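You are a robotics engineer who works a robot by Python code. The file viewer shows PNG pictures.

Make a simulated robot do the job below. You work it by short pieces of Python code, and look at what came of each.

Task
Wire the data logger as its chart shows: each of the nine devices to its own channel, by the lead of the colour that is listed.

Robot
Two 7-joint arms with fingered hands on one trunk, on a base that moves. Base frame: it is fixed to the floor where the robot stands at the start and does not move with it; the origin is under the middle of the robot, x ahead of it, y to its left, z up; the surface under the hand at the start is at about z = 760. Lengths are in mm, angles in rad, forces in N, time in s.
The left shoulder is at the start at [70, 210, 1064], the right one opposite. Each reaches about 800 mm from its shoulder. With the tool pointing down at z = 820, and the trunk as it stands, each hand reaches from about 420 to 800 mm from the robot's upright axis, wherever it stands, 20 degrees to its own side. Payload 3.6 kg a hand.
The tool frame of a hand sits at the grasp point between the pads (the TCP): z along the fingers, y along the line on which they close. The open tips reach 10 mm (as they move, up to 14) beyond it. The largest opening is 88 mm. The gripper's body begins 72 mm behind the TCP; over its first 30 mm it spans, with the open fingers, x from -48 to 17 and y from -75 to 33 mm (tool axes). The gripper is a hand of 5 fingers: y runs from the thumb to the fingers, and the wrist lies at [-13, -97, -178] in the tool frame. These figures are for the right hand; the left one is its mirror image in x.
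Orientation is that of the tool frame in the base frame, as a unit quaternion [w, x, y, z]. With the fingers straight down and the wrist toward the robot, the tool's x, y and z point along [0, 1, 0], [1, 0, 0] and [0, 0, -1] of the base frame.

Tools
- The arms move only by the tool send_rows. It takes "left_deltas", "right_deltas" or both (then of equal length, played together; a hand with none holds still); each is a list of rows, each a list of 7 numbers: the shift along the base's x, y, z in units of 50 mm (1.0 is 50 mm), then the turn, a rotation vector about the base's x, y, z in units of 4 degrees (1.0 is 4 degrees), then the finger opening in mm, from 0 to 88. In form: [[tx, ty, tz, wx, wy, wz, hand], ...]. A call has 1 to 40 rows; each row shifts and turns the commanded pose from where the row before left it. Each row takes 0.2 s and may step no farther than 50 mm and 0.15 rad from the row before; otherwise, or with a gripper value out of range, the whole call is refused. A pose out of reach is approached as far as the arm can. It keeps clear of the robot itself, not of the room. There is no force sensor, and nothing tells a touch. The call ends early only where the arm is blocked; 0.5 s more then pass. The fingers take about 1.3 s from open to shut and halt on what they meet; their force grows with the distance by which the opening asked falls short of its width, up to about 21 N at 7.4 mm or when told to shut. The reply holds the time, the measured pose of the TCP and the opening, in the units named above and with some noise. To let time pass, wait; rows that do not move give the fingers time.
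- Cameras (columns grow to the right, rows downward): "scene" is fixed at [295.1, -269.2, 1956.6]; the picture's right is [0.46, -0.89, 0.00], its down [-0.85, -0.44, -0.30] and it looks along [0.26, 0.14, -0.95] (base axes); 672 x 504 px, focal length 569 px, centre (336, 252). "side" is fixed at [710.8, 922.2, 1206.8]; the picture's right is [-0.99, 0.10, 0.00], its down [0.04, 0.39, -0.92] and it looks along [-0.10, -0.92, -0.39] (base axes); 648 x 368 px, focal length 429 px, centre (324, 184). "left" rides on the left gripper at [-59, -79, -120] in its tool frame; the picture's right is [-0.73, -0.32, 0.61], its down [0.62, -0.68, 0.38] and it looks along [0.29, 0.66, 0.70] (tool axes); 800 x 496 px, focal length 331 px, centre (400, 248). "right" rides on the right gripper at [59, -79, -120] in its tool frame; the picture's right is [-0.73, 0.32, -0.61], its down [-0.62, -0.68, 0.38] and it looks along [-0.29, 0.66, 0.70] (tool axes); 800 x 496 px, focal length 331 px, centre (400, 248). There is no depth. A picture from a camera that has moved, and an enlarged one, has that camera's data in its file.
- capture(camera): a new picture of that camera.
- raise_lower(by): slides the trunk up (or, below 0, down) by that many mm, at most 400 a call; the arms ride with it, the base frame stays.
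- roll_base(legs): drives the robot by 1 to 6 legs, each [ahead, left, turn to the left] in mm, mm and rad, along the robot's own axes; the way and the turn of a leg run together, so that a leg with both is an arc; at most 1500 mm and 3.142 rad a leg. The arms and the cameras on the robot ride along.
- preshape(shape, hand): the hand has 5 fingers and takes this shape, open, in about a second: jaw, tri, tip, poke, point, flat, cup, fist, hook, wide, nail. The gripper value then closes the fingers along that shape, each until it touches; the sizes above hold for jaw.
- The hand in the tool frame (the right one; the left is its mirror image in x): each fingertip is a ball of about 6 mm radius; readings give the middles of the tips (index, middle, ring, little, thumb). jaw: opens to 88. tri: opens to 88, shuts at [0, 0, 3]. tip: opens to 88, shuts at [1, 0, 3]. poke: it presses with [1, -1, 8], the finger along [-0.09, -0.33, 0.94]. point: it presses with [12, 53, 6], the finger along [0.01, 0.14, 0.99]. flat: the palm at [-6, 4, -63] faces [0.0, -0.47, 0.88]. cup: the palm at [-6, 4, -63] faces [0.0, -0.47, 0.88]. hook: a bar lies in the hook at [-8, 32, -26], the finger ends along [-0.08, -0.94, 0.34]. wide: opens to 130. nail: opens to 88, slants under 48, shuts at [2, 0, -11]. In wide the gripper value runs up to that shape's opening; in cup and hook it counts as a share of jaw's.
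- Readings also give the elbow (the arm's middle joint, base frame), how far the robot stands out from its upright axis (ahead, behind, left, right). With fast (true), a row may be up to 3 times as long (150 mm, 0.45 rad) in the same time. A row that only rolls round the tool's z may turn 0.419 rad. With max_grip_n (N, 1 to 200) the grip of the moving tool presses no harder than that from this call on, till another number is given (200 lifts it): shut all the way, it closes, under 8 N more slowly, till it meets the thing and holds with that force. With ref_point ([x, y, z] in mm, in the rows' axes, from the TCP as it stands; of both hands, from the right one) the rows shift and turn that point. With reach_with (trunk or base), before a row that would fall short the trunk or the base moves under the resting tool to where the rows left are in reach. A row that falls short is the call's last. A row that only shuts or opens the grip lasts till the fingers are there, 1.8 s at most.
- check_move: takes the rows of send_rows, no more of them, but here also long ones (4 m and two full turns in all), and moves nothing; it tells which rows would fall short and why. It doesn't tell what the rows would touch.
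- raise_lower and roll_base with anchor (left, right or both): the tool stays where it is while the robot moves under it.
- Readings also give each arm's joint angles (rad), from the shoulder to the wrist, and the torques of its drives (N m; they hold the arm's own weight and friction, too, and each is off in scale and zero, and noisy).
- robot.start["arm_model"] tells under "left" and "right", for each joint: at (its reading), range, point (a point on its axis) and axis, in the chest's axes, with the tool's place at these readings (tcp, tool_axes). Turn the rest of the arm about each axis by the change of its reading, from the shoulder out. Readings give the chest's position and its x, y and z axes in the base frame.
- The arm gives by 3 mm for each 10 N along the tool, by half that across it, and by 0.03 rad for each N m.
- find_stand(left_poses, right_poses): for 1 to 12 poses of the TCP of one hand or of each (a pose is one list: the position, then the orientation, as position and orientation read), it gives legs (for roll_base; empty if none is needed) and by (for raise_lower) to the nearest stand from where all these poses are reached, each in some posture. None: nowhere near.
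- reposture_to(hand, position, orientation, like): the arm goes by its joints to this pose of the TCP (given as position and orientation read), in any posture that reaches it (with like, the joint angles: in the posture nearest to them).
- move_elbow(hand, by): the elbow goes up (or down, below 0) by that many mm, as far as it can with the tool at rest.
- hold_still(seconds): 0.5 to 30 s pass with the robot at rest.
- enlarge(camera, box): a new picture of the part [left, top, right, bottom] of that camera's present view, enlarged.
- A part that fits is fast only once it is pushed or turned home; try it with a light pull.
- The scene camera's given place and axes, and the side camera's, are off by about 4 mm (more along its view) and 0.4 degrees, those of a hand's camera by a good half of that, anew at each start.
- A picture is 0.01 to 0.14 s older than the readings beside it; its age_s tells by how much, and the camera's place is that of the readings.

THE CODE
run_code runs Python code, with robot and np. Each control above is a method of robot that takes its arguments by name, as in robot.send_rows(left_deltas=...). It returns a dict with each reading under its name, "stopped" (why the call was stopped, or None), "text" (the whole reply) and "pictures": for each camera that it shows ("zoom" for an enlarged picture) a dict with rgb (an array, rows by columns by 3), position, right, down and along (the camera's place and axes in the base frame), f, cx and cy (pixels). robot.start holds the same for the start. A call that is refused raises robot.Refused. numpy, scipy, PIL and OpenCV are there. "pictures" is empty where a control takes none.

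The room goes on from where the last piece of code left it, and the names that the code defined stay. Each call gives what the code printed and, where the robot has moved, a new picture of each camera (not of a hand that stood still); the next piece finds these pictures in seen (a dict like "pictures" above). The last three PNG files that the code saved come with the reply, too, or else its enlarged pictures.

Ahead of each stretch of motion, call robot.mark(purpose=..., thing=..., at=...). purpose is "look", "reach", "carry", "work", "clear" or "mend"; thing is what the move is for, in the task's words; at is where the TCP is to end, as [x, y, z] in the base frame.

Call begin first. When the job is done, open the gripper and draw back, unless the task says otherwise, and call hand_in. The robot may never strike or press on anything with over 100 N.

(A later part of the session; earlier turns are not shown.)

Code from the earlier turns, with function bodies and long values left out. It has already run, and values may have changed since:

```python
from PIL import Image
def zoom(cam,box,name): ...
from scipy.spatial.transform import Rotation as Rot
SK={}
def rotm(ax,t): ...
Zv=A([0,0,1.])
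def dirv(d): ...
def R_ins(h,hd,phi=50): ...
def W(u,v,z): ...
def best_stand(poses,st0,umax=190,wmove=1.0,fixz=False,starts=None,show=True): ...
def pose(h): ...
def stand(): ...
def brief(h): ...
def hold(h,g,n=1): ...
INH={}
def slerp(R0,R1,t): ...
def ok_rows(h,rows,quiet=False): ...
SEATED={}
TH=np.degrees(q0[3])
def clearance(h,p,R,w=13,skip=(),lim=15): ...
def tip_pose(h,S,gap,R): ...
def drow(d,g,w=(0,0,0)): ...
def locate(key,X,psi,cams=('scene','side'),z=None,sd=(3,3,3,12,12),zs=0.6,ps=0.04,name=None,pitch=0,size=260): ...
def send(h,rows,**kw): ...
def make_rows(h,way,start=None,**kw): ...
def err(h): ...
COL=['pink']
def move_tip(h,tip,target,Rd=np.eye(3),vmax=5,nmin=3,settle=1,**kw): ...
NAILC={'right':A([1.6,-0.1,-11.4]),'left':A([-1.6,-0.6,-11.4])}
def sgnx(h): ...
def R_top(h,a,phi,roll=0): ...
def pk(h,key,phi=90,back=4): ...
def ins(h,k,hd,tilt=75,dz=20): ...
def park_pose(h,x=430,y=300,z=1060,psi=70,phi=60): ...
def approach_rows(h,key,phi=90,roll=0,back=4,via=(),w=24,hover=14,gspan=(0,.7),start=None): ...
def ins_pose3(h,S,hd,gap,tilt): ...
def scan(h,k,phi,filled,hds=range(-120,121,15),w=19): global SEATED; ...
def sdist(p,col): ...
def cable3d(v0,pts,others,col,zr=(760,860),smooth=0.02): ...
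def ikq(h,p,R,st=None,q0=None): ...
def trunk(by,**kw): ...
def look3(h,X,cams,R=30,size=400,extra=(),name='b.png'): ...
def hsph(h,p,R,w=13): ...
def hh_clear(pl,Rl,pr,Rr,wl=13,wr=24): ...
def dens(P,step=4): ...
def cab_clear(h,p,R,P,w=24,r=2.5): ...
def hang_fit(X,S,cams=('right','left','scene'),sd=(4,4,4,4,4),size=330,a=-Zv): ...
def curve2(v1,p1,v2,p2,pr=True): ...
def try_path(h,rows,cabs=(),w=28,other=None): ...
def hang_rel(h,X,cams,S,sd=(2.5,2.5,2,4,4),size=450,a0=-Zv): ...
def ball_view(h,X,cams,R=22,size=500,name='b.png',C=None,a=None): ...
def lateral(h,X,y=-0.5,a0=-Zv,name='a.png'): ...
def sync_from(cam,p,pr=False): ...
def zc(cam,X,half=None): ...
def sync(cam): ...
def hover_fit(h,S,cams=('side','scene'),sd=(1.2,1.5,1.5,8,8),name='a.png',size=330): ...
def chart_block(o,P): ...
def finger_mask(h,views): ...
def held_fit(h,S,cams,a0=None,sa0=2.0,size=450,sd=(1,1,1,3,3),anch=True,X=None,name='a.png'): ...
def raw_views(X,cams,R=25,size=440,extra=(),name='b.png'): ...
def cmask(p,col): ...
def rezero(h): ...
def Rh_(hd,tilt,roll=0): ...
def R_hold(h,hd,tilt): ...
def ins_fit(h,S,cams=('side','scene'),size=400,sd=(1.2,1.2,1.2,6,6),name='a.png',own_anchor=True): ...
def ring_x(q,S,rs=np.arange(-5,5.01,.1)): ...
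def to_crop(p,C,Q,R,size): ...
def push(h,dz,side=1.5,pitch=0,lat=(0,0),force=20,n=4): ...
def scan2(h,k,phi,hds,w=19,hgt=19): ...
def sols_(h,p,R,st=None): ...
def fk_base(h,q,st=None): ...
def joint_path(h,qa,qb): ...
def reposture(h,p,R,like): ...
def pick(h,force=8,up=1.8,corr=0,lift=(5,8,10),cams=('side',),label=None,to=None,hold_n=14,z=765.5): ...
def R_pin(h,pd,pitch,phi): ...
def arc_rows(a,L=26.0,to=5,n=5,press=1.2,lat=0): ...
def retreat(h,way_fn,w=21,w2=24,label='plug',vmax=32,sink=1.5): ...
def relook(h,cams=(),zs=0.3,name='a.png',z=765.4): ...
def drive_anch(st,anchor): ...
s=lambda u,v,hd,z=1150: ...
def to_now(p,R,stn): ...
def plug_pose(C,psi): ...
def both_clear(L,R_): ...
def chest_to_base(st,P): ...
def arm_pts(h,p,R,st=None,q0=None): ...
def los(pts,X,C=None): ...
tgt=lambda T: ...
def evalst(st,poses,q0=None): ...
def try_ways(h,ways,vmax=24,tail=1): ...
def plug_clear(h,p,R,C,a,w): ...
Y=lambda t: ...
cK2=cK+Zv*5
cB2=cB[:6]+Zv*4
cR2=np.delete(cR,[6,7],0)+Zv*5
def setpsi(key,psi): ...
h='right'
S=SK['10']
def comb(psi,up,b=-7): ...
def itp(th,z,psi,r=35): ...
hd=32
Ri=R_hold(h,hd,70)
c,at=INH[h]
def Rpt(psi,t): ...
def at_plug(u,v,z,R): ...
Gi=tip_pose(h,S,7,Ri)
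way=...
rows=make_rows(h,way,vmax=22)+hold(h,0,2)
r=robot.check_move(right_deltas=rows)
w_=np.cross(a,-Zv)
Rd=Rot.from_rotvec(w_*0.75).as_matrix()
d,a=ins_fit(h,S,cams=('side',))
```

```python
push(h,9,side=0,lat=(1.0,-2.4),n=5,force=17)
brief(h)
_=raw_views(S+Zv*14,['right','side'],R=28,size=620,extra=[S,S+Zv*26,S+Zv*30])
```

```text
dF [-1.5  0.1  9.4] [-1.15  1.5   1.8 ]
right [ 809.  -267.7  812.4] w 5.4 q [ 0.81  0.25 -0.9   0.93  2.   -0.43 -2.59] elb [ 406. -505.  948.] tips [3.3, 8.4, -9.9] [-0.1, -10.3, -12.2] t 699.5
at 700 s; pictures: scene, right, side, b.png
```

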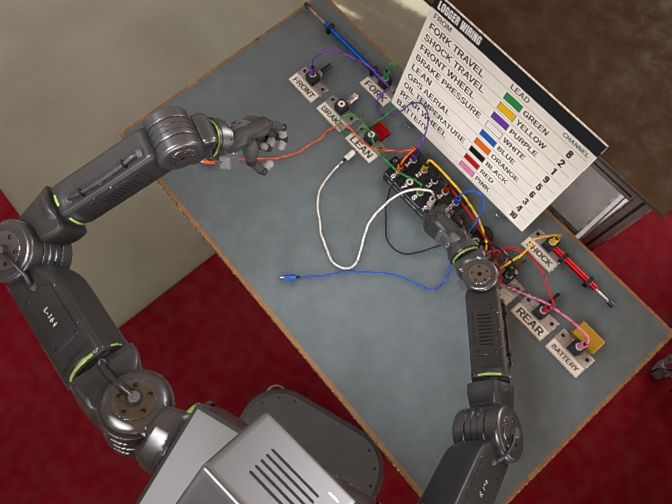

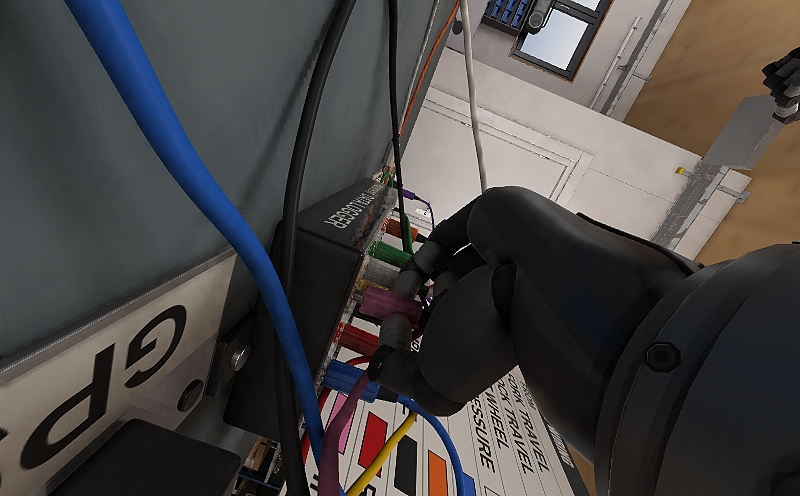

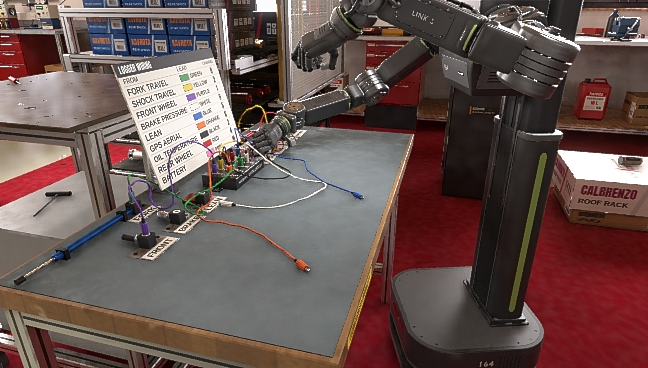

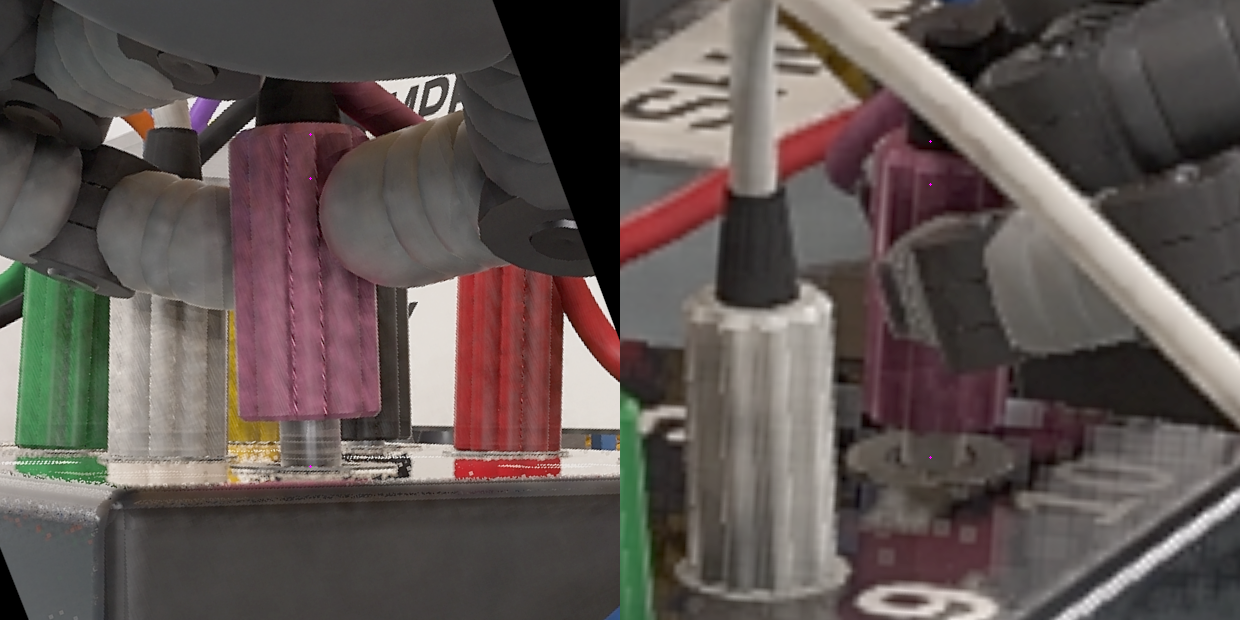

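```python
push(h,6.3,side=0,lat=(1.8,-0.5),n=4,force=18)
brief(h)
_=raw_views(S+Zv*14,['right','side'],R=28,size=620,extra=[S,S+Zv*26,S+Zv*30])
```

```text
dF [-2.3 -0.4  3.3] [-0.83  2.63  2.5 ]
right [ 810.8 -267.7  806.8] w 5.7 q [ 0.8   0.22 -0.87  0.89  2.01 -0.45 -2.64] elb [ 406. -498.  945.] tips [3.3, 8.4, -9.9] [-1.6, -10.5, -12.6] t 700.8
at 701 s; pictures: scene, right, side, b.png
```

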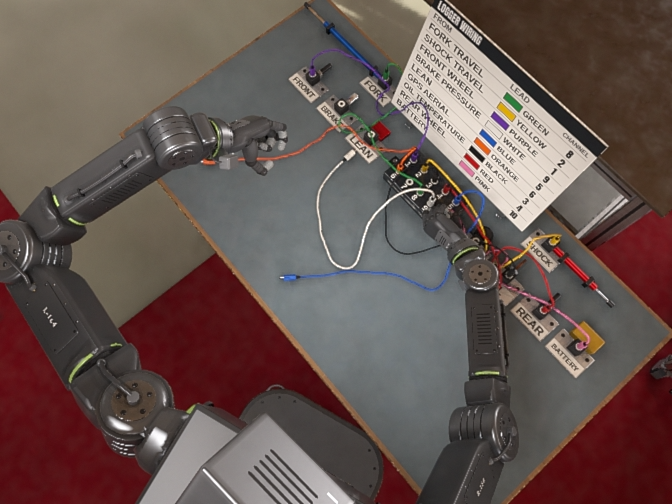

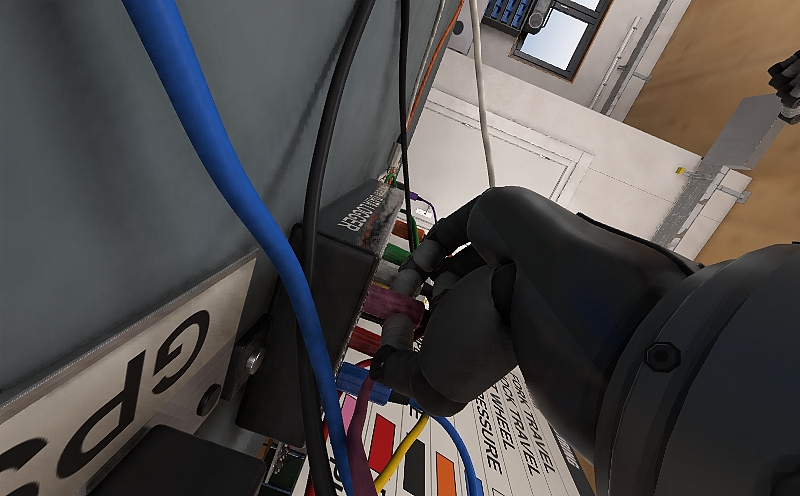

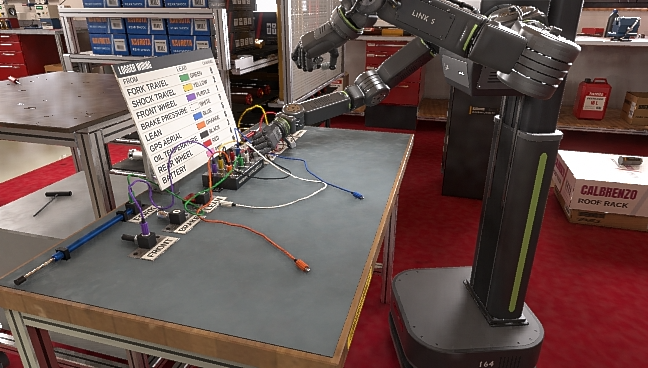

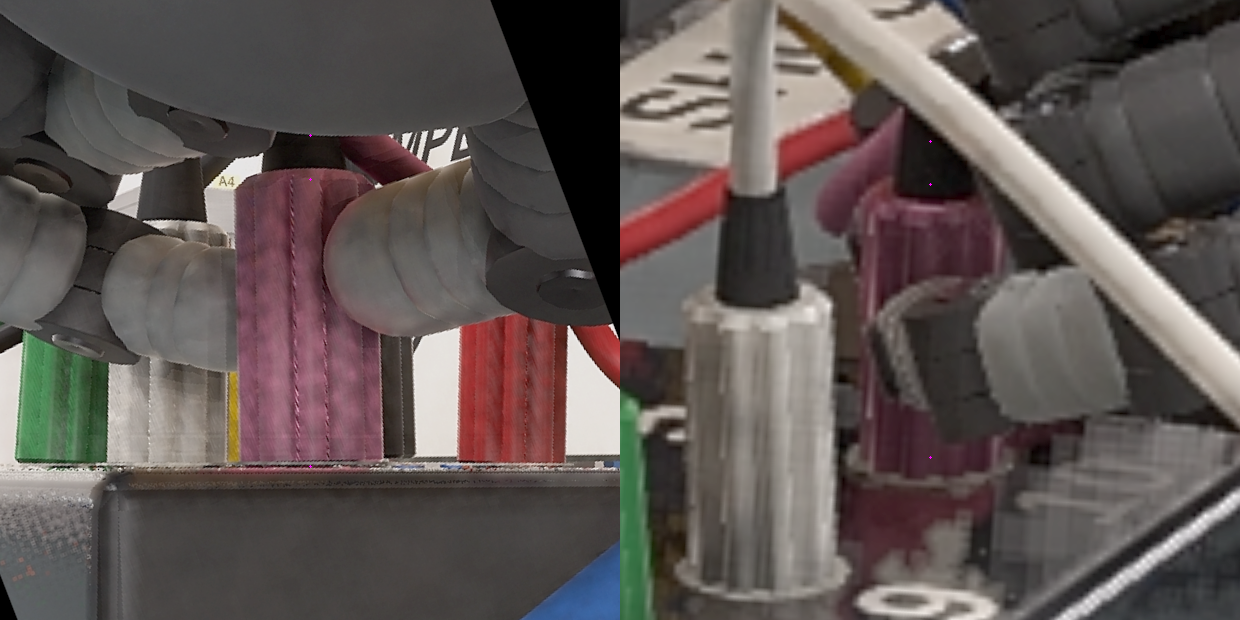

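```python
SEATED['10']='pink';pp,Rp=park_pose(h,520,230,1080,90,60)
retreat(h,lambda pm,R0,f:[(pm-f*22+Zv*9,R0),(pm-f*55+Zv*48,slerp(R0,Rp,.1)),(pm-f*85+Zv*130,slerp(R0,Rp,.45)),(pp,Rp)],w=20,w2=24,label='pink plug in channel 10',sink=0.5)
_=raw_views(S+Zv*14,['scene','side'],R=45,size=500,extra=[S,S+Zv*26])
COL[0]='white';im=locate(('white',0),W(785,310,765.4),TH-5,cams=('scene','side','left'),name='a.png',size=330,sd=(6,6,3,12,12))
```

```text
23 {'logger': (11.1, 17, 0), 'plug10': (7.5, 17, 0)}
right hand would fall short: row 14, 15, 16, 17, 18, 19, 20, 21, 22 (row 14: joint 3, 5 at its end (1 is at the shoulder); short by 17.0 mm and 0.122 rad; another posture of the arm reaches the last pose; with reach_with the robot looks for a place from which the rows are in reach)
right fingertips at the last pose, as now bent (base frame): [[632.0, -477.0, 1088.0], [622.0, -505.0, 1117.0], [619.0, -520.0, 1115.0], [617.0, -531.0, 1114.0], [613.0, -481.0, 1088.0]]
('white', 0) uv [795.2 294.5 765.2] psi(table) 3.3 pitch 0.3 score 3.48 317 0.05
at 701 s; pictures: scene, side, b.png, a.png
```

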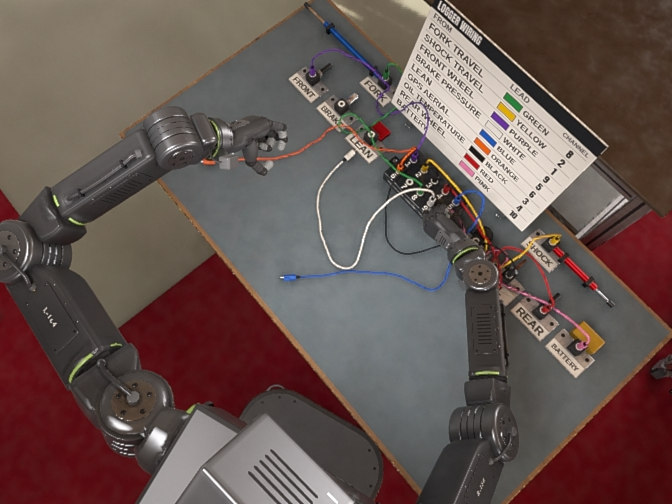

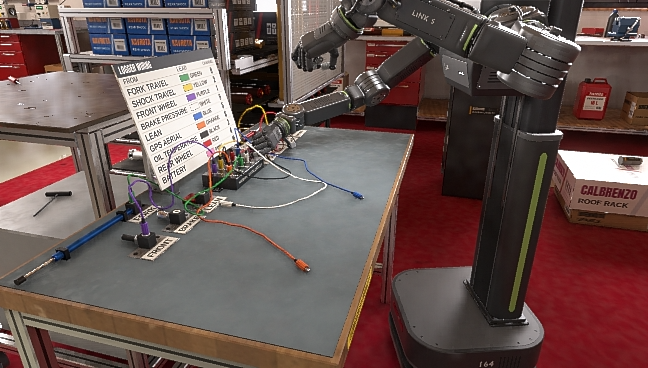

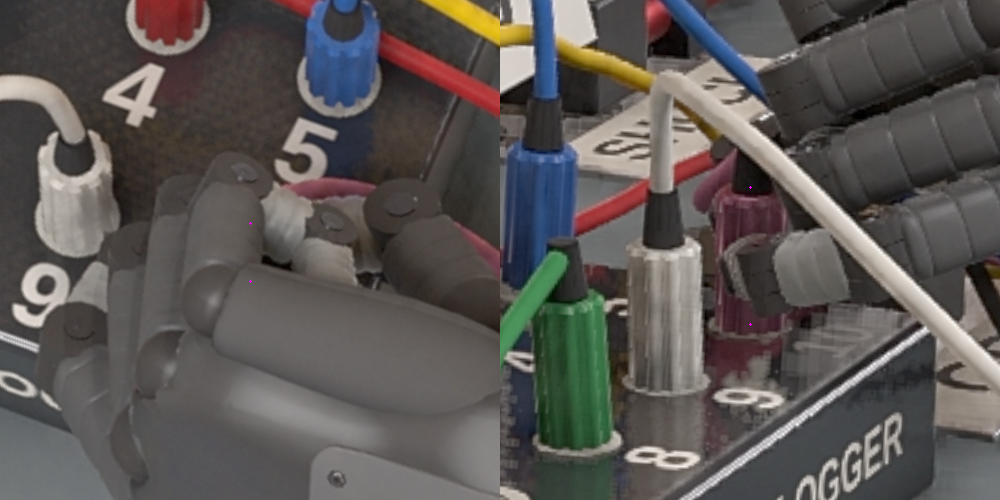

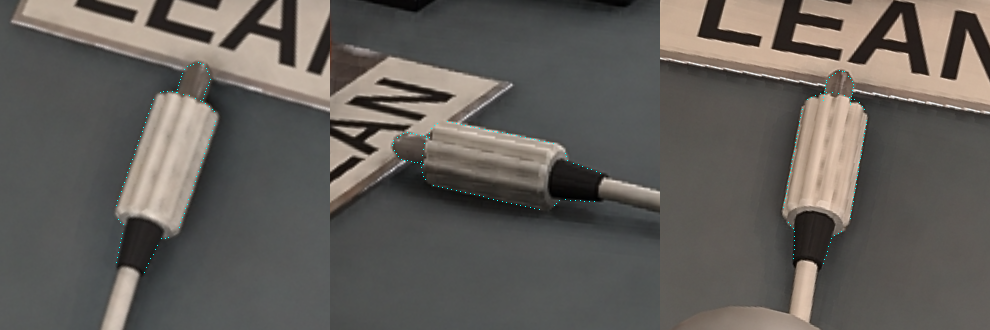

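```python
pp,Rp=park_pose(h,500,200,1060,125,65)
ok=retreat(h,lambda pm,R0,f:[(pm-f*22+Zv*9,R0),(pm-f*55+Zv*48,R0),(W(725,-45,915),Rpt(205,68)),(W(700,-120,985),Rpt(186,35)),(pp,Rp)],w=20,w2=24,label='pink plug in channel 10',sink=0.5)
_=raw_views(S+Zv*14,['scene','side'],R=45,size=500,extra=[S,S+Zv*26])
```

```text
23 {'logger': (11.0, 17, 0), 'plug10': (7.5, 17, 0)}
right [ 605.6 -443.7 1057.6] w 24.0 q [ 1.27  1.07 -0.96  1.79  1.82 -1.26  0.21] elb [ 336. -707. 1107.] tips [2.3, 18.4, -9.5] [1.2, -18.7, -11.7] t 706.8
at 707 s; pictures: scene, right, side, b.png
```

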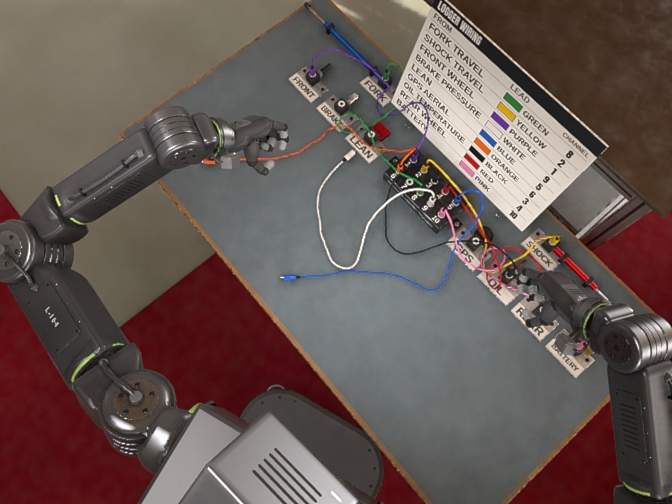

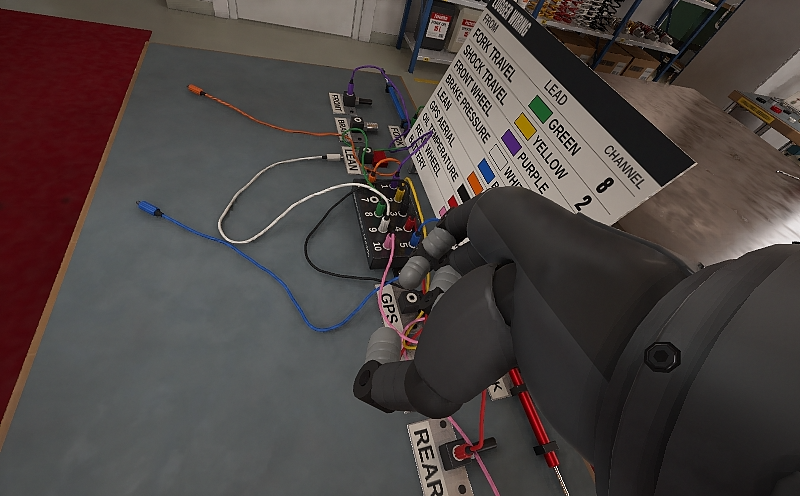

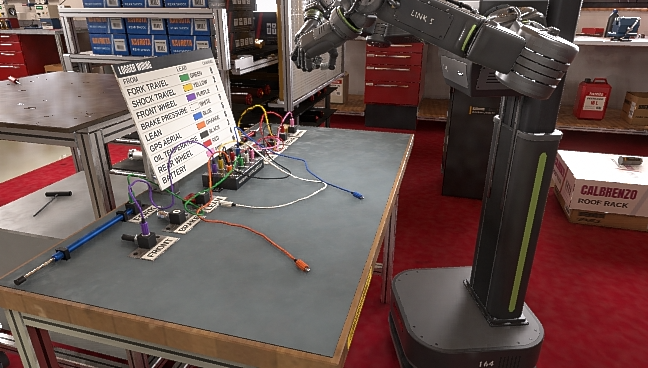

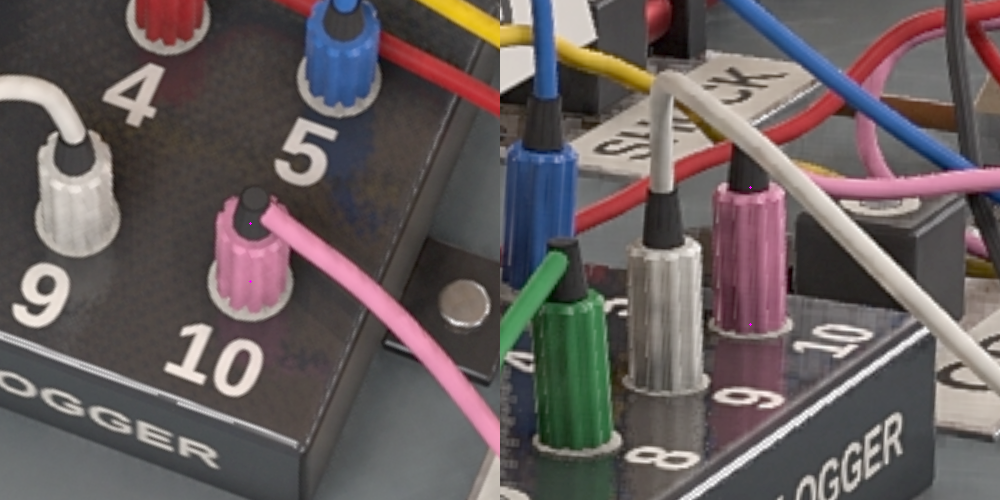

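```python
COL[0]='blue';i1=locate(('blue',1),W(505,158,765.4),TH+141,cams=('scene','side'),size=260,sd=(6,6,3,12,12))
COL[0]='orange';i2=locate(('orange',1),W(545,510,765.4),TH+140,cams=('scene','side'),size=260,sd=(6,6,3,12,12))
Image.fromarray(np.hstack([i1,i2])).save('a.png')
print(list(range(-90,91,15)))
for k in('BRAKE','LEAN','GPS'):
    for hh in('left','right'): print(k,hh,scan(hh,k,68,list(SEATED)+(['BRAKE'] if k=='LEAN' else []),hds=range(-90,91,15)))
print('left W0 from here',evalst(stand(),[pk('left',('white',0),65,6)]))
for name,P_ in dict(Rw=[pk('right',('white',0),65,6),ins('right','BRAKE',-50,68)],
                    Lw=[pk('left',('white',0),65,6)],
                    Rwb=[pk('right',('white',0),65,6),ins('right','BRAKE',-50,68),pk('right',('blue',1),65,6),ins('right','LEAN',-40,68)]).items():
    print(name);st,Q=best_stand(P_,stand(),umax=192,wmove=0.3,starts=[stand(),s(190,600,-30)])
for hh in('left','right'):
    _,p,R=pk(hh,('white',0),65,6);print(hh,clearance(hh,p,R,24))
```

```text
('blue', 1) uv [505.2 158.6 765.1] psi(table) 142.9 pitch -0.1 score 2.35 214 0.03
('orange', 1) uv [539.8 492.4 765.2] psi(table) 143.9 pitch -0.3 score 1.92 193 0.04
[-90, -75, -60, -45, -30, -15, 0, 15, 30, 45, 60, 75, 90]
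BRAKE left  10   0  -8   1  10  10  10  10  10  10  10  10  10
BRAKE right  10  10  10  10  10  10  10  10  10   8   5  -3 -43
LEAN left  10   0  -8   1  10  10  10  10  10  10  10  10   3
LEAN right  10  10  10  10  10  10  10  10   6 -14 -14 -15 -43
GPS left -43 -13 -14 -14   5  10  10  10  10  10  10  10   6
GPS right  -4   0  10  10  10  10  10  10  10   2  -7   0   6
left W0 from here [([0.98, -0.03, -0.26, 0.41, -0.5, -0.97, 1.85], 0.04)]
Rw
stand [ 477.  712.  -21. 1153.] uv [178.8 838. ] rel 0 cost 0.64
   right [ 0.82  0.82 -0.98  0.88  0.41 -0.94  2.01] margin 0.47 elbow z 1008
   right [ 0.81  0.82 -1.15  1.08 -0.48 -0.39  0.49] margin 1.02 elbow z 1001
Lw
stand [  80. -314.  -25. 1161.] uv [ 190.4 -262.1] rel -3 cost 0.07
   left [ 0.69  0.22  0.74  0.89 -0.71 -0.88  1.26] margin 0.53 elbow z 944
Rwb
stand [ 275.  481.   -7. 1171.] uv [ 77.2 548.8] rel 15 cost 2.62
   right [ 1.15  0.61 -1.72  0.88  0.71 -1.2   2.6 ] margin 0.22 elbow z 1055
   right [ 0.85  0.39 -1.    0.78 -0.52 -0.71  0.35] margin 0.71 elbow z 986
   right [-0.23  1.27 -0.25  1.17  2.31 -1.16 -1.29] margin 0.25 elbow z 1067
   right [ 0.63  0.57 -0.57  0.9  -0.46 -0.3  -0.01] margin 0.86 elbow z 967
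left {'table': (0.8, 0)}
right {'table': (0.8, 0)}
at 707 s; pictures: a.png
```

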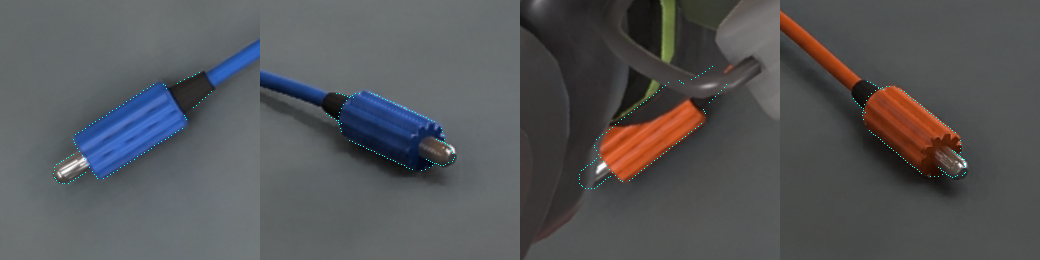

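```python
print(stand())
for hd_ in(45,60,75):
    P_=[pk('left',('white',0),65,6),ins('left','BRAKE',hd_,68)]
    print(hd_,'here',evalst(stand(),P_));st,Q=best_stand(P_,stand(),umax=194,wmove=1)
zs=zoom('scene',[322,85,412,165],'a');zd=zoom('side',[150,170,240,235],'b');zr=zoom('right',[325,110,405,200],'c')
```

```text
[ 110.7        -230.3          -1.66157761 1145.3       ]
45 here [([0.98, -0.03, -0.26, 0.41, -0.5, -0.97, 1.85], 0.04), ([1.2, 0.25, -2.13, 0.2, 1.05, 0.31, -0.36], 44.84)]
stand [ 132. -191.  -31. 1178.] uv [ 194.  -128.4] rel -9 cost 1.01
   left [ 0.39  0.08  0.53  1.31 -0.66 -1.13  1.48] margin 0.28 elbow z 903
   left [ 0.37  0.9  -0.41  0.87  0.    0.09 -0.31] margin 0.83 elbow z 998
60 here [([0.98, -0.03, -0.26, 0.41, -0.5, -0.97, 1.85], 0.04), ([1.09, 0.19, -0.93, 0.2, 0.54, 0.05, -0.93], 39.41)]
stand [ 112. -242.  -33. 1151.] uv [ 194.  -182.7] rel -11 cost 0.61
   left [ 0.49  0.1   0.78  1.32 -0.66 -1.07  1.24] margin 0.34 elbow z 890
   left [ 0.34  0.78  0.05  0.86  0.48 -0.15 -1.09] margin 0.82 elbow z 953
75 here [([0.98, -0.03, -0.26, 0.41, -0.5, -0.97, 1.85], 0.04), ([1.07, 0.1, -0.47, 0.2, -1.12, -0.19, 0.35], 45.24)]
stand [ 103. -266.  -36. 1135.] uv [ 194.  -208.8] rel -15 cost 0.57
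   left [ 0.59  0.11  1.05  1.35 -0.7  -1.01  1.01] margin 0.4 elbow z 888
   left [ 0.6   1.14 -0.96  0.85 -0.31 -0.48  0.66] margin 0.82 elbow z 1016
at 707 s; pictures: a.png, b.png, c.png
```

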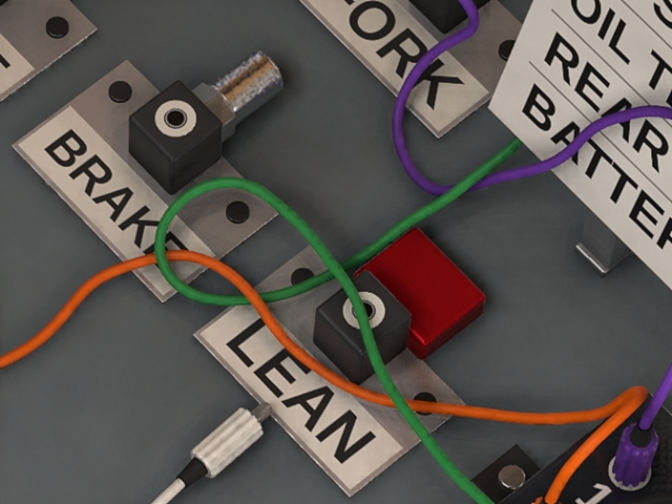

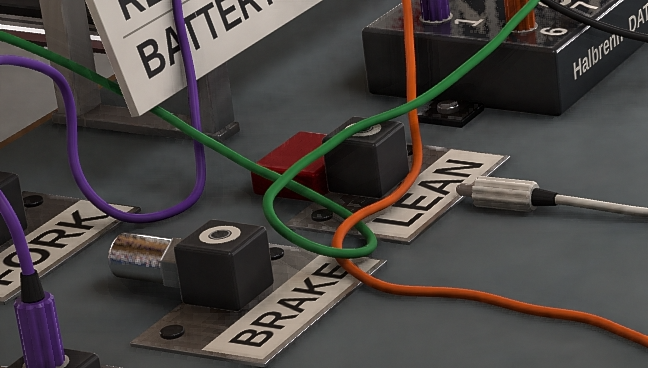

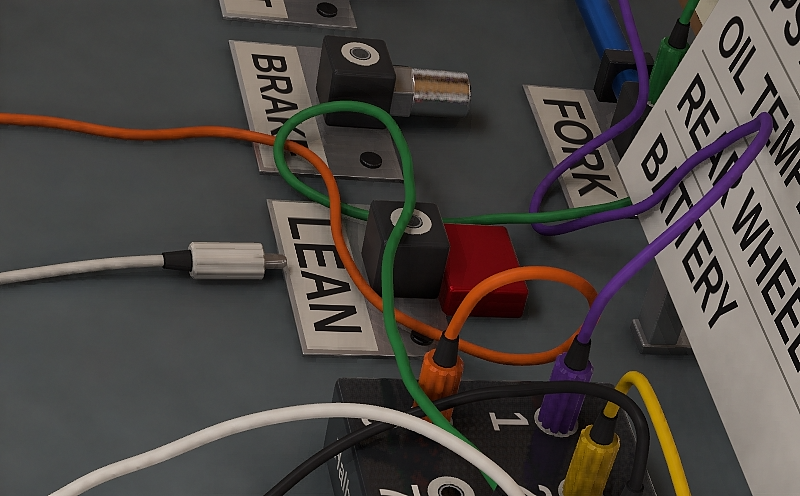

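```python
cG=curve2(zs,[(480,497),(430,445),(390,392),(368,335),(348,285),(310,235),(265,197),(225,184),(185,200),(162,240),(170,278),(205,298),(255,298),(310,283),(370,255),(440,205),(510,150)],
   zr,[(440,418),(405,375),(389,310),(392,250),(408,200),(404,150),(380,115),(340,105),(295,118),(278,150),(292,180),(325,200),(370,213),(450,221),(550,216),(630,203)])
cO=curve2(zs,[(0,360),(45,333),(90,285),(150,260),(200,260),(245,292),(275,330),(320,372),(380,398),(470,411),(570,417),(620,405)],
   zr,[(100,130),(200,132),(260,137),(310,158),(332,195),(338,235),(360,280),(400,317),(470,348),(535,357),(580,330),(592,300)])
stn=s(193,-185,-11,1146)
h='left';COL[0]='white';S=SK['BRAKE']
_,p,R=pk(h,('white',0),65,6);pn,Rn=to_now(p,R,stn)
rezero(h);rows=make_rows(h,[(pn+Zv*45,Rn),(pn+Zv*14,Rn)],grip=24);print(robot.check_move(left_deltas=rows[:40])['text'][:500],len(rows))
Ri=R_ins(h,TH+62,68);pi_=SK['BRAKE']+Zv*20-Ri@(NAILC[h]+[0,0,4]);print([cab_clear(h,pi_-Zv*4,Ri,c_,10) for c_ in(cG+Zv*4,cO+Zv*4)])
```

```text
[[844, 219, 774], [850, 251, 760], [855, 278, 756], [858, 296, 771], [866, 316, 771], [860, 332, 794], [862, 359, 783], [859, 377, 772], [846, 385, 765], [833, 383, 753], [824, 367, 757], [825, 348, 766], [843, 340, 755], [862, 331, 757], [885, 324, 761], [916, 320, 767], [948, 317, 777]] res [2.2 2.5 0.5 0.1 0.1 0.7 0.1 0.  0.2 0.1 4.4 1.4 0.2 0.2 0.4 0.4 0.3]
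[[756, 387, 746], [774, 382, 753], [801, 387, 750], [823, 378, 756], [836, 365, 759], [833, 336, 779], [824, 310, 796], [834, 295, 774], [847, 275, 766], [868, 249, 767], [886, 218, 786], [894, 203, 806]] res [6.  0.1 0.3 0.1 0.2 1.  1.1 2.7 0.3 0.2 0.1 0. ]
sync left [-0.81  0.75  0.74] [-0.06 -0.08  0.27]
every row is in reach
left fingertips at the last pose, as now bent (base frame): [[618.0, 356.0, 779.0], [603.0, 331.0, 802.0], [589.0, 324.0, 802.0], [579.0, 321.0, 803.0], [626.0, 321.0, 780.0]] 18
[(np.float64(9.4), 4), (np.float64(26.1), 23)]
at 707 s; pictures: scene, side
```

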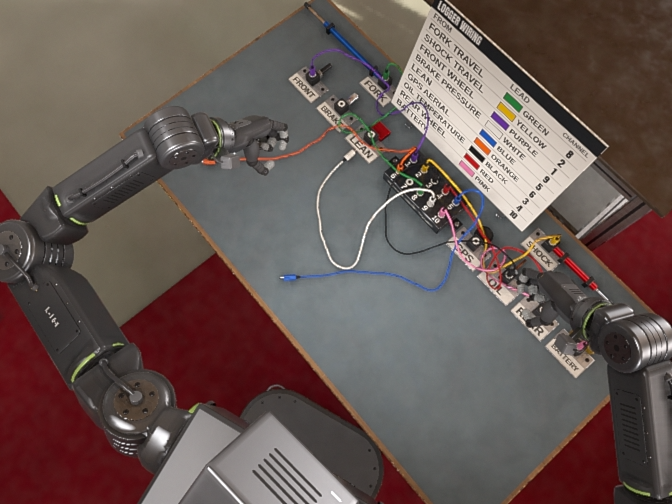

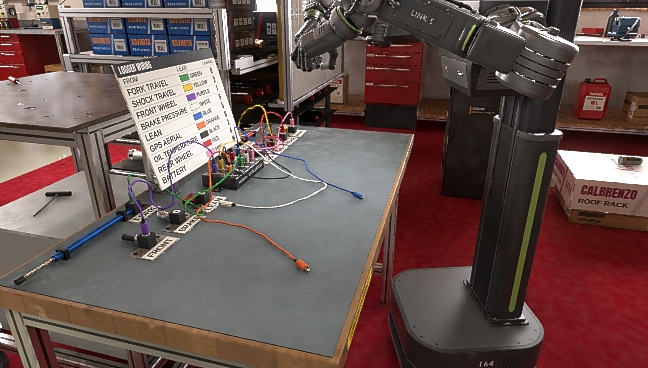

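```python
robot.mark(purpose='reach',thing='white plug',at=p.tolist())
drive_anch(stn,'left');rezero(h)
rows=approach_rows(h,('white',0),65,0,back=6,w=24)
if ok_rows(h,rows):
    send(h,rows+hold(h,24,1));brief(h);relook(h,cams=('side',))
```

```text
None stand [ 191.4 -189.2] -10.5 1145.2 [array([-0.12, -1.29,  0.92]), array([-0.5 ,  0.71,  0.05])]
sync left [0.67 1.13 0.44] [ 0.02 -0.1   0.1 ]
13 rows; path {'table': (14.7, 17, 12)} at grasp {'table': (0.9, 0)}
left [845.1 -21.6 770.8] w 24.4 q [ 0.73  1.18 -1.15  1.38  0.49 -1.24  2.48] elb [ 518.   69. 1044.] tips [-1.9, 18.3, -9.9] [-2.4, -18.0, -12.7] t 715.3
relook shift [ 2.4  0.1 -0.2] dpsi -0.1 score 1.62
at 715 s; pictures: scene, right, left, side, a.png
```

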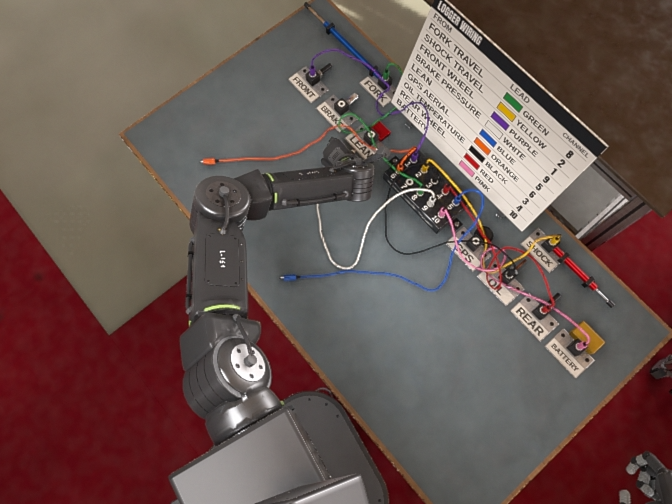

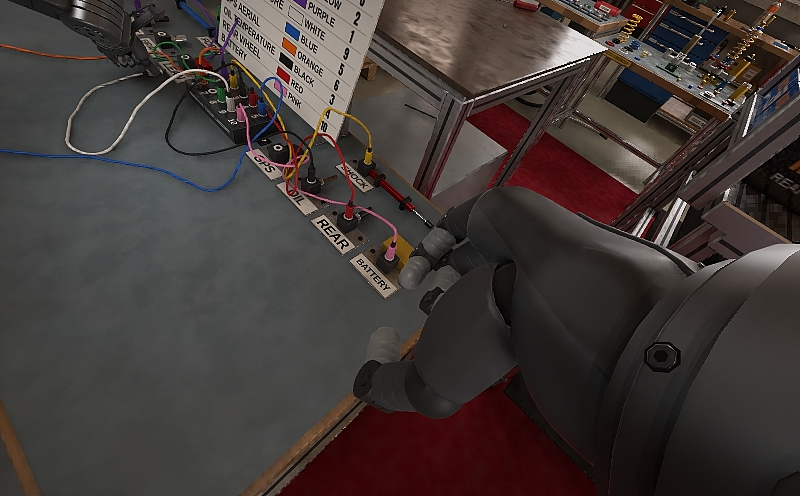

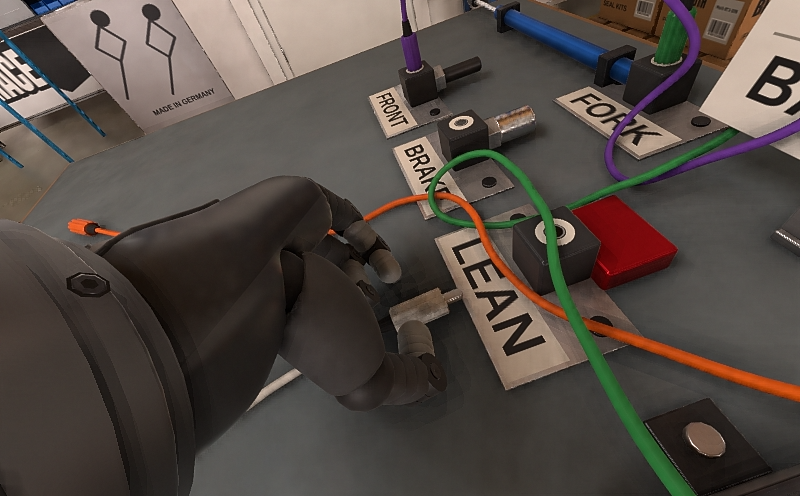

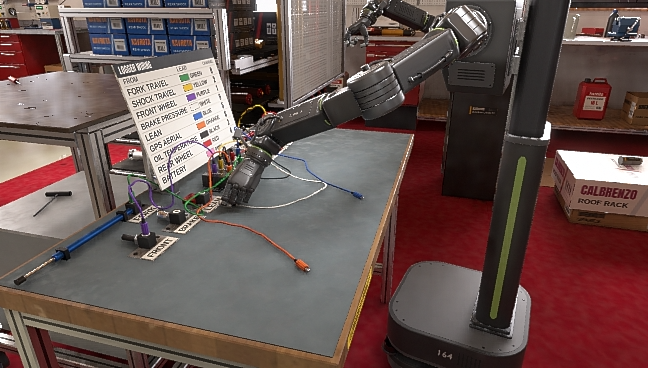

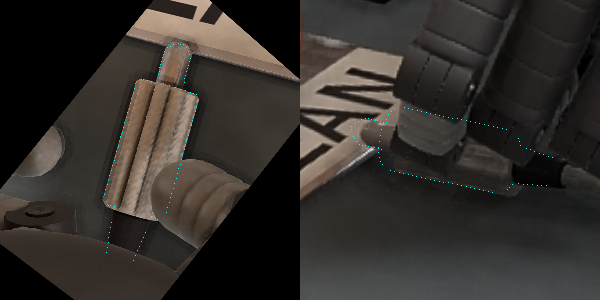

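```python
print(err(h))
out=pick(h,label='white plug',to='BRAKE',up=1.0)
_=raw_views(out[0],['left','side','scene'],R=45,size=400)
```

```text
(array([ 0.84, -2.12,  0.81]), array([ 1.41, -0.5 ,  1.04]))
sync left [0. 0. 0.] [ 0. -0. -0.]
closed err [-0.72  1.18  0.71] z [767.5 767.4] dF [-0.6 -0.2  2.3]
left [846.9 -19.7 756.2] w 8.0 q [ 0.72  1.15 -1.16  1.33  0.48 -1.21  2.49] elb [ 516.   63. 1036.] tips [-3.2, 9.3, -10.7] [-1.8, -13.4, -11.9] t 718.3
c [-6.79 -2.36 -7.83] phi 67.8 ay -4.7 along 4.86 out 1.38 score 0.99
at 719 s; pictures: scene, left, side, a.png, b.png
```

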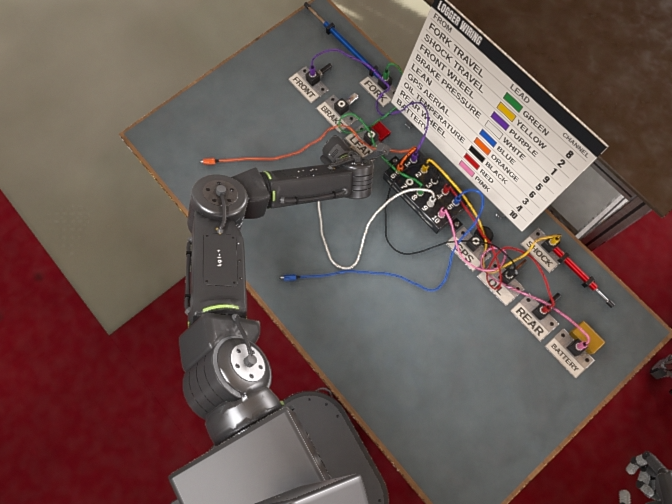

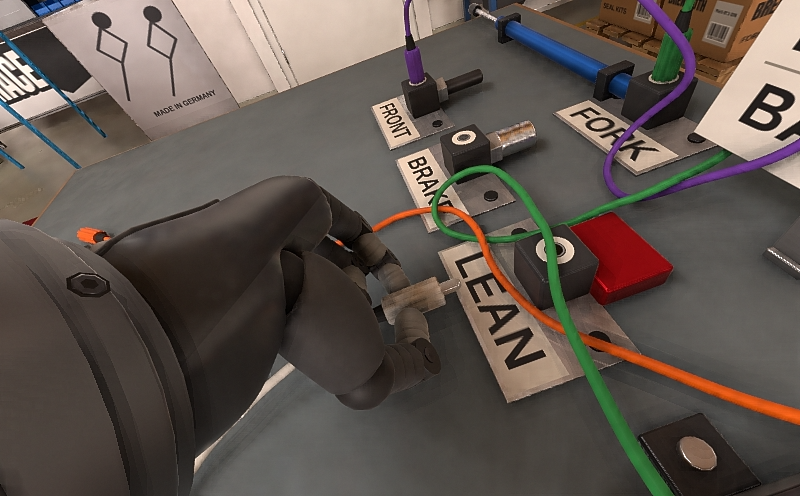

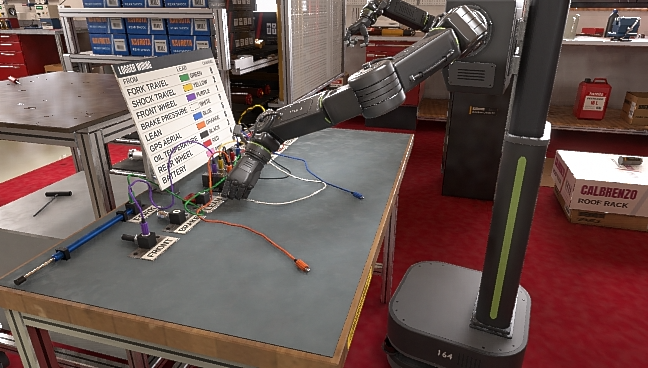

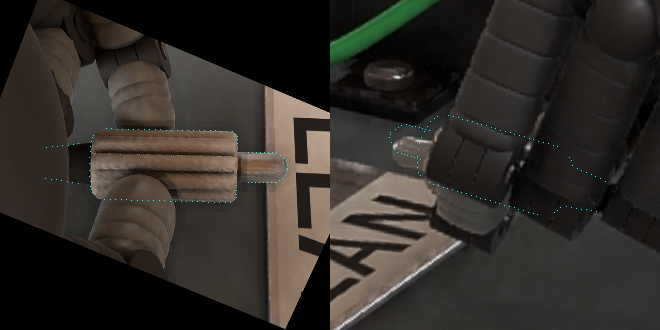

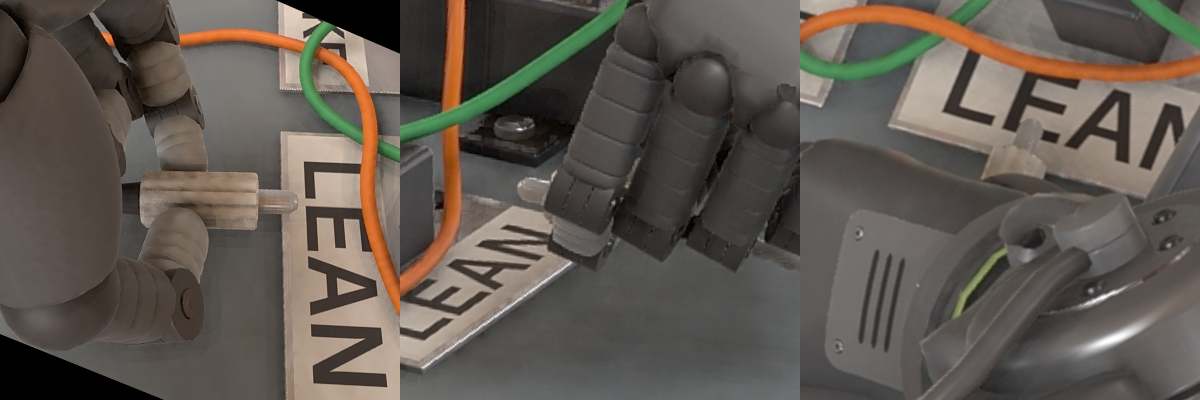

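```python
hd=62;Ri=R_hold(h,hd,68);c,at=INH[h]
print(np.round(Rpt(242,90)@at,2),np.round(Ri@at,2),np.degrees(Rot.from_matrix(Rpt(242,90)@Ri.T).magnitude()))
Gi=tip_pose(h,S,9,Ri)
way=[at_plug(790,335,825,Rpt(335,3)),at_plug(790,385,850,Rpt(298,22)),at_plug(812,412,858,Rpt(265,58)),(Gi+Zv*26,Ri),(Gi,Ri)]
rows=make_rows(h,way,vmax=22)+hold(h,0,2);print(len(rows));try_path(h,rows,[cG+Zv*8],10)
if ok_rows(h,rows):
    robot.mark(purpose='carry',thing='white plug',at=Gi.tolist())
    send(h,rows);brief(h)
    d,a=ins_fit(h,S,cams=('side',))
    _=raw_views(S+Zv*18,['left','side','scene'],R=45,size=420)
```

```text
[-0.09  0.03 -1.  ] [-0.02  0.02 -1.  ] 4.363032531073314
28
cables [(26.1, 4)] hands 617.2 {}
left [955.1  56.6 821.6] w 7.3 q [ 0.44  1.08 -0.65  0.92 -0.8  -0.23  0.89] elb [ 501.   70. 1007.] tips [-3.8, 8.6, -10.0] [-2.1, -11.0, -12.2] t 725.2
own ring [-0.7  1.5  0.4] 0.87;  ring side [-0.1 -0.  -0.1] 1.04;
c [-6.29 -1.6  -7.46] phi 68.1 ay -2.5 along 4.47 out 2.14 score 1.85
tip-socket [-0.7  -0.46  8.93] tilt [ 1.2 -0.9]
at 725 s; pictures: scene, left, side, a.png, b.png
```

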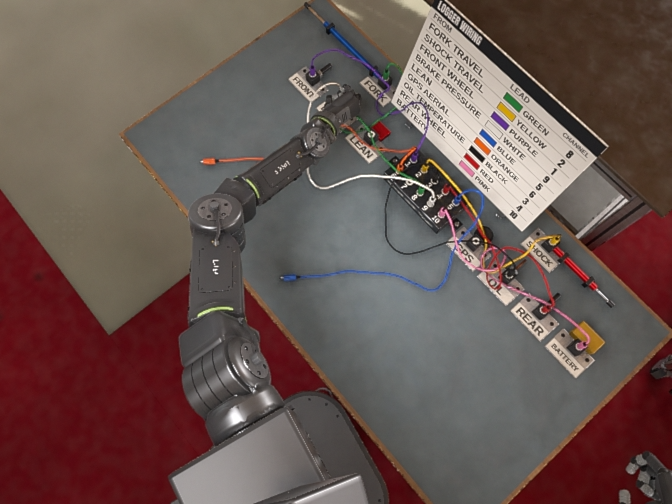

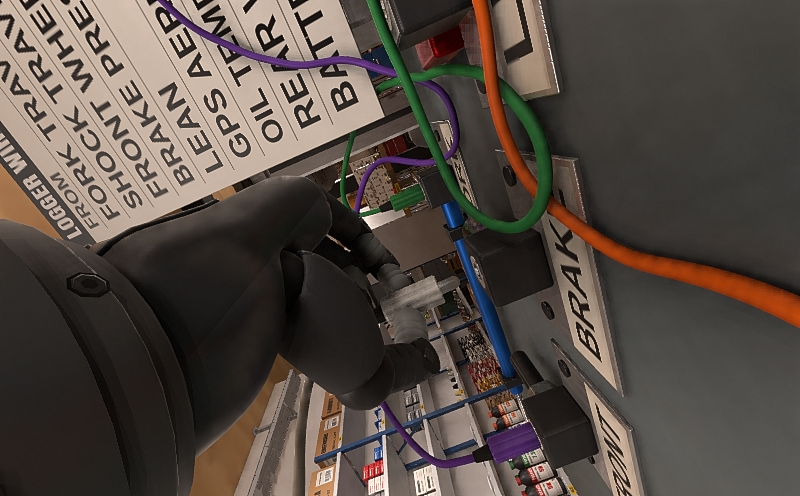

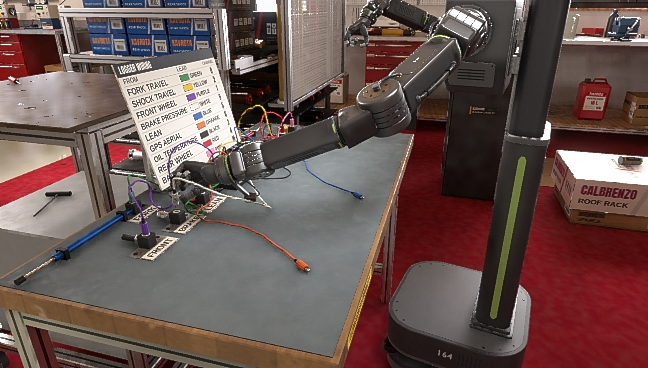

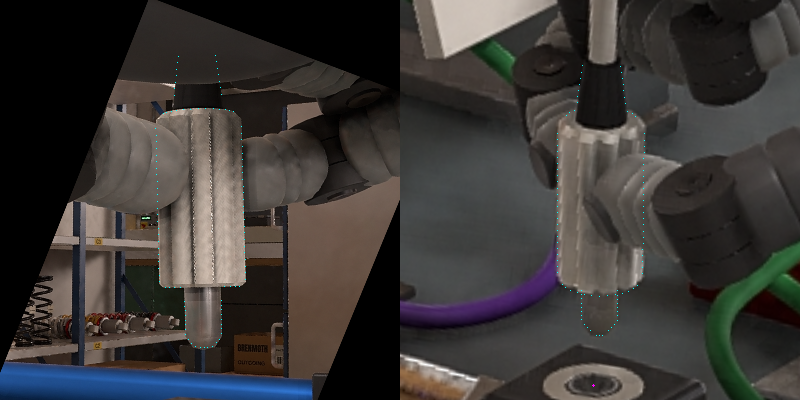

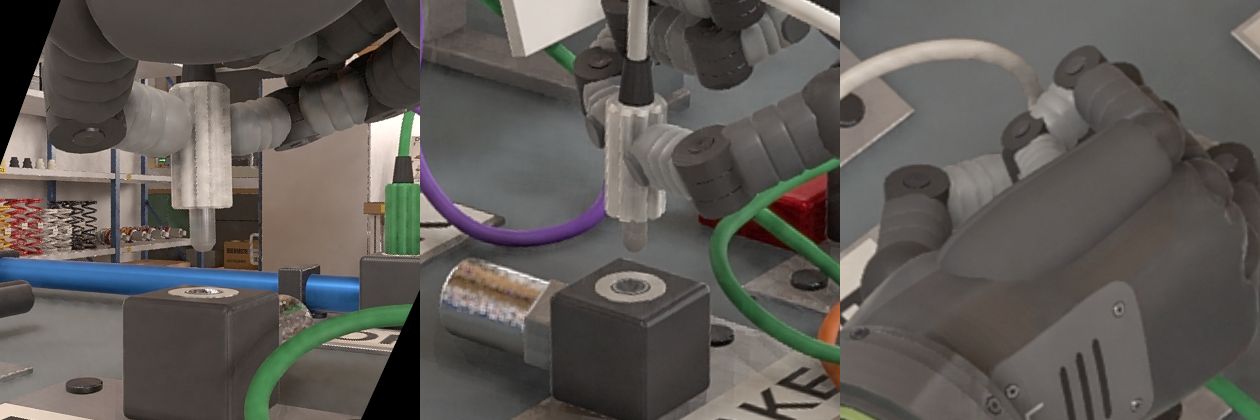

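```python
robot.mark(purpose='work',thing='white plug into BRAKE',at=(pose(h)[0]-Zv*22).tolist())
move_tip(h,S+d,S+Zv*1.2,settle=0,vmax=4)
send(h,[drow(-Zv*2,0)]*2+hold(h,0,2));brief(h)
d,a=ins_fit(h,S,cams=('side',))
_=raw_views(S+Zv*14,['left','side'],R=28,size=620,extra=[S,S+Zv*26,S+Zv*30])
```

```text
left [955.3  56.3 811.1] w 7.2 q [ 0.42  1.03 -0.58  0.87 -0.92 -0.2   0.94] elb [499.  60. 996.] tips [-6.2, 7.9, -9.7] [-3.1, -11.6, -12.2] t 727.9
own ring [-0.6  1.2  0.7] 0.52;  ring side [-0.   0.  -0.1] 0.64;
c [-7.51 -1.06 -7.85] phi 64.9 ay -6.4 along 3.79 out 1.59 score 1.8
tip-socket [-0.01  0.17 -2.17] tilt [-0.5  3.8]
at 728 s; pictures: scene, left, side, a.png, b.png
```

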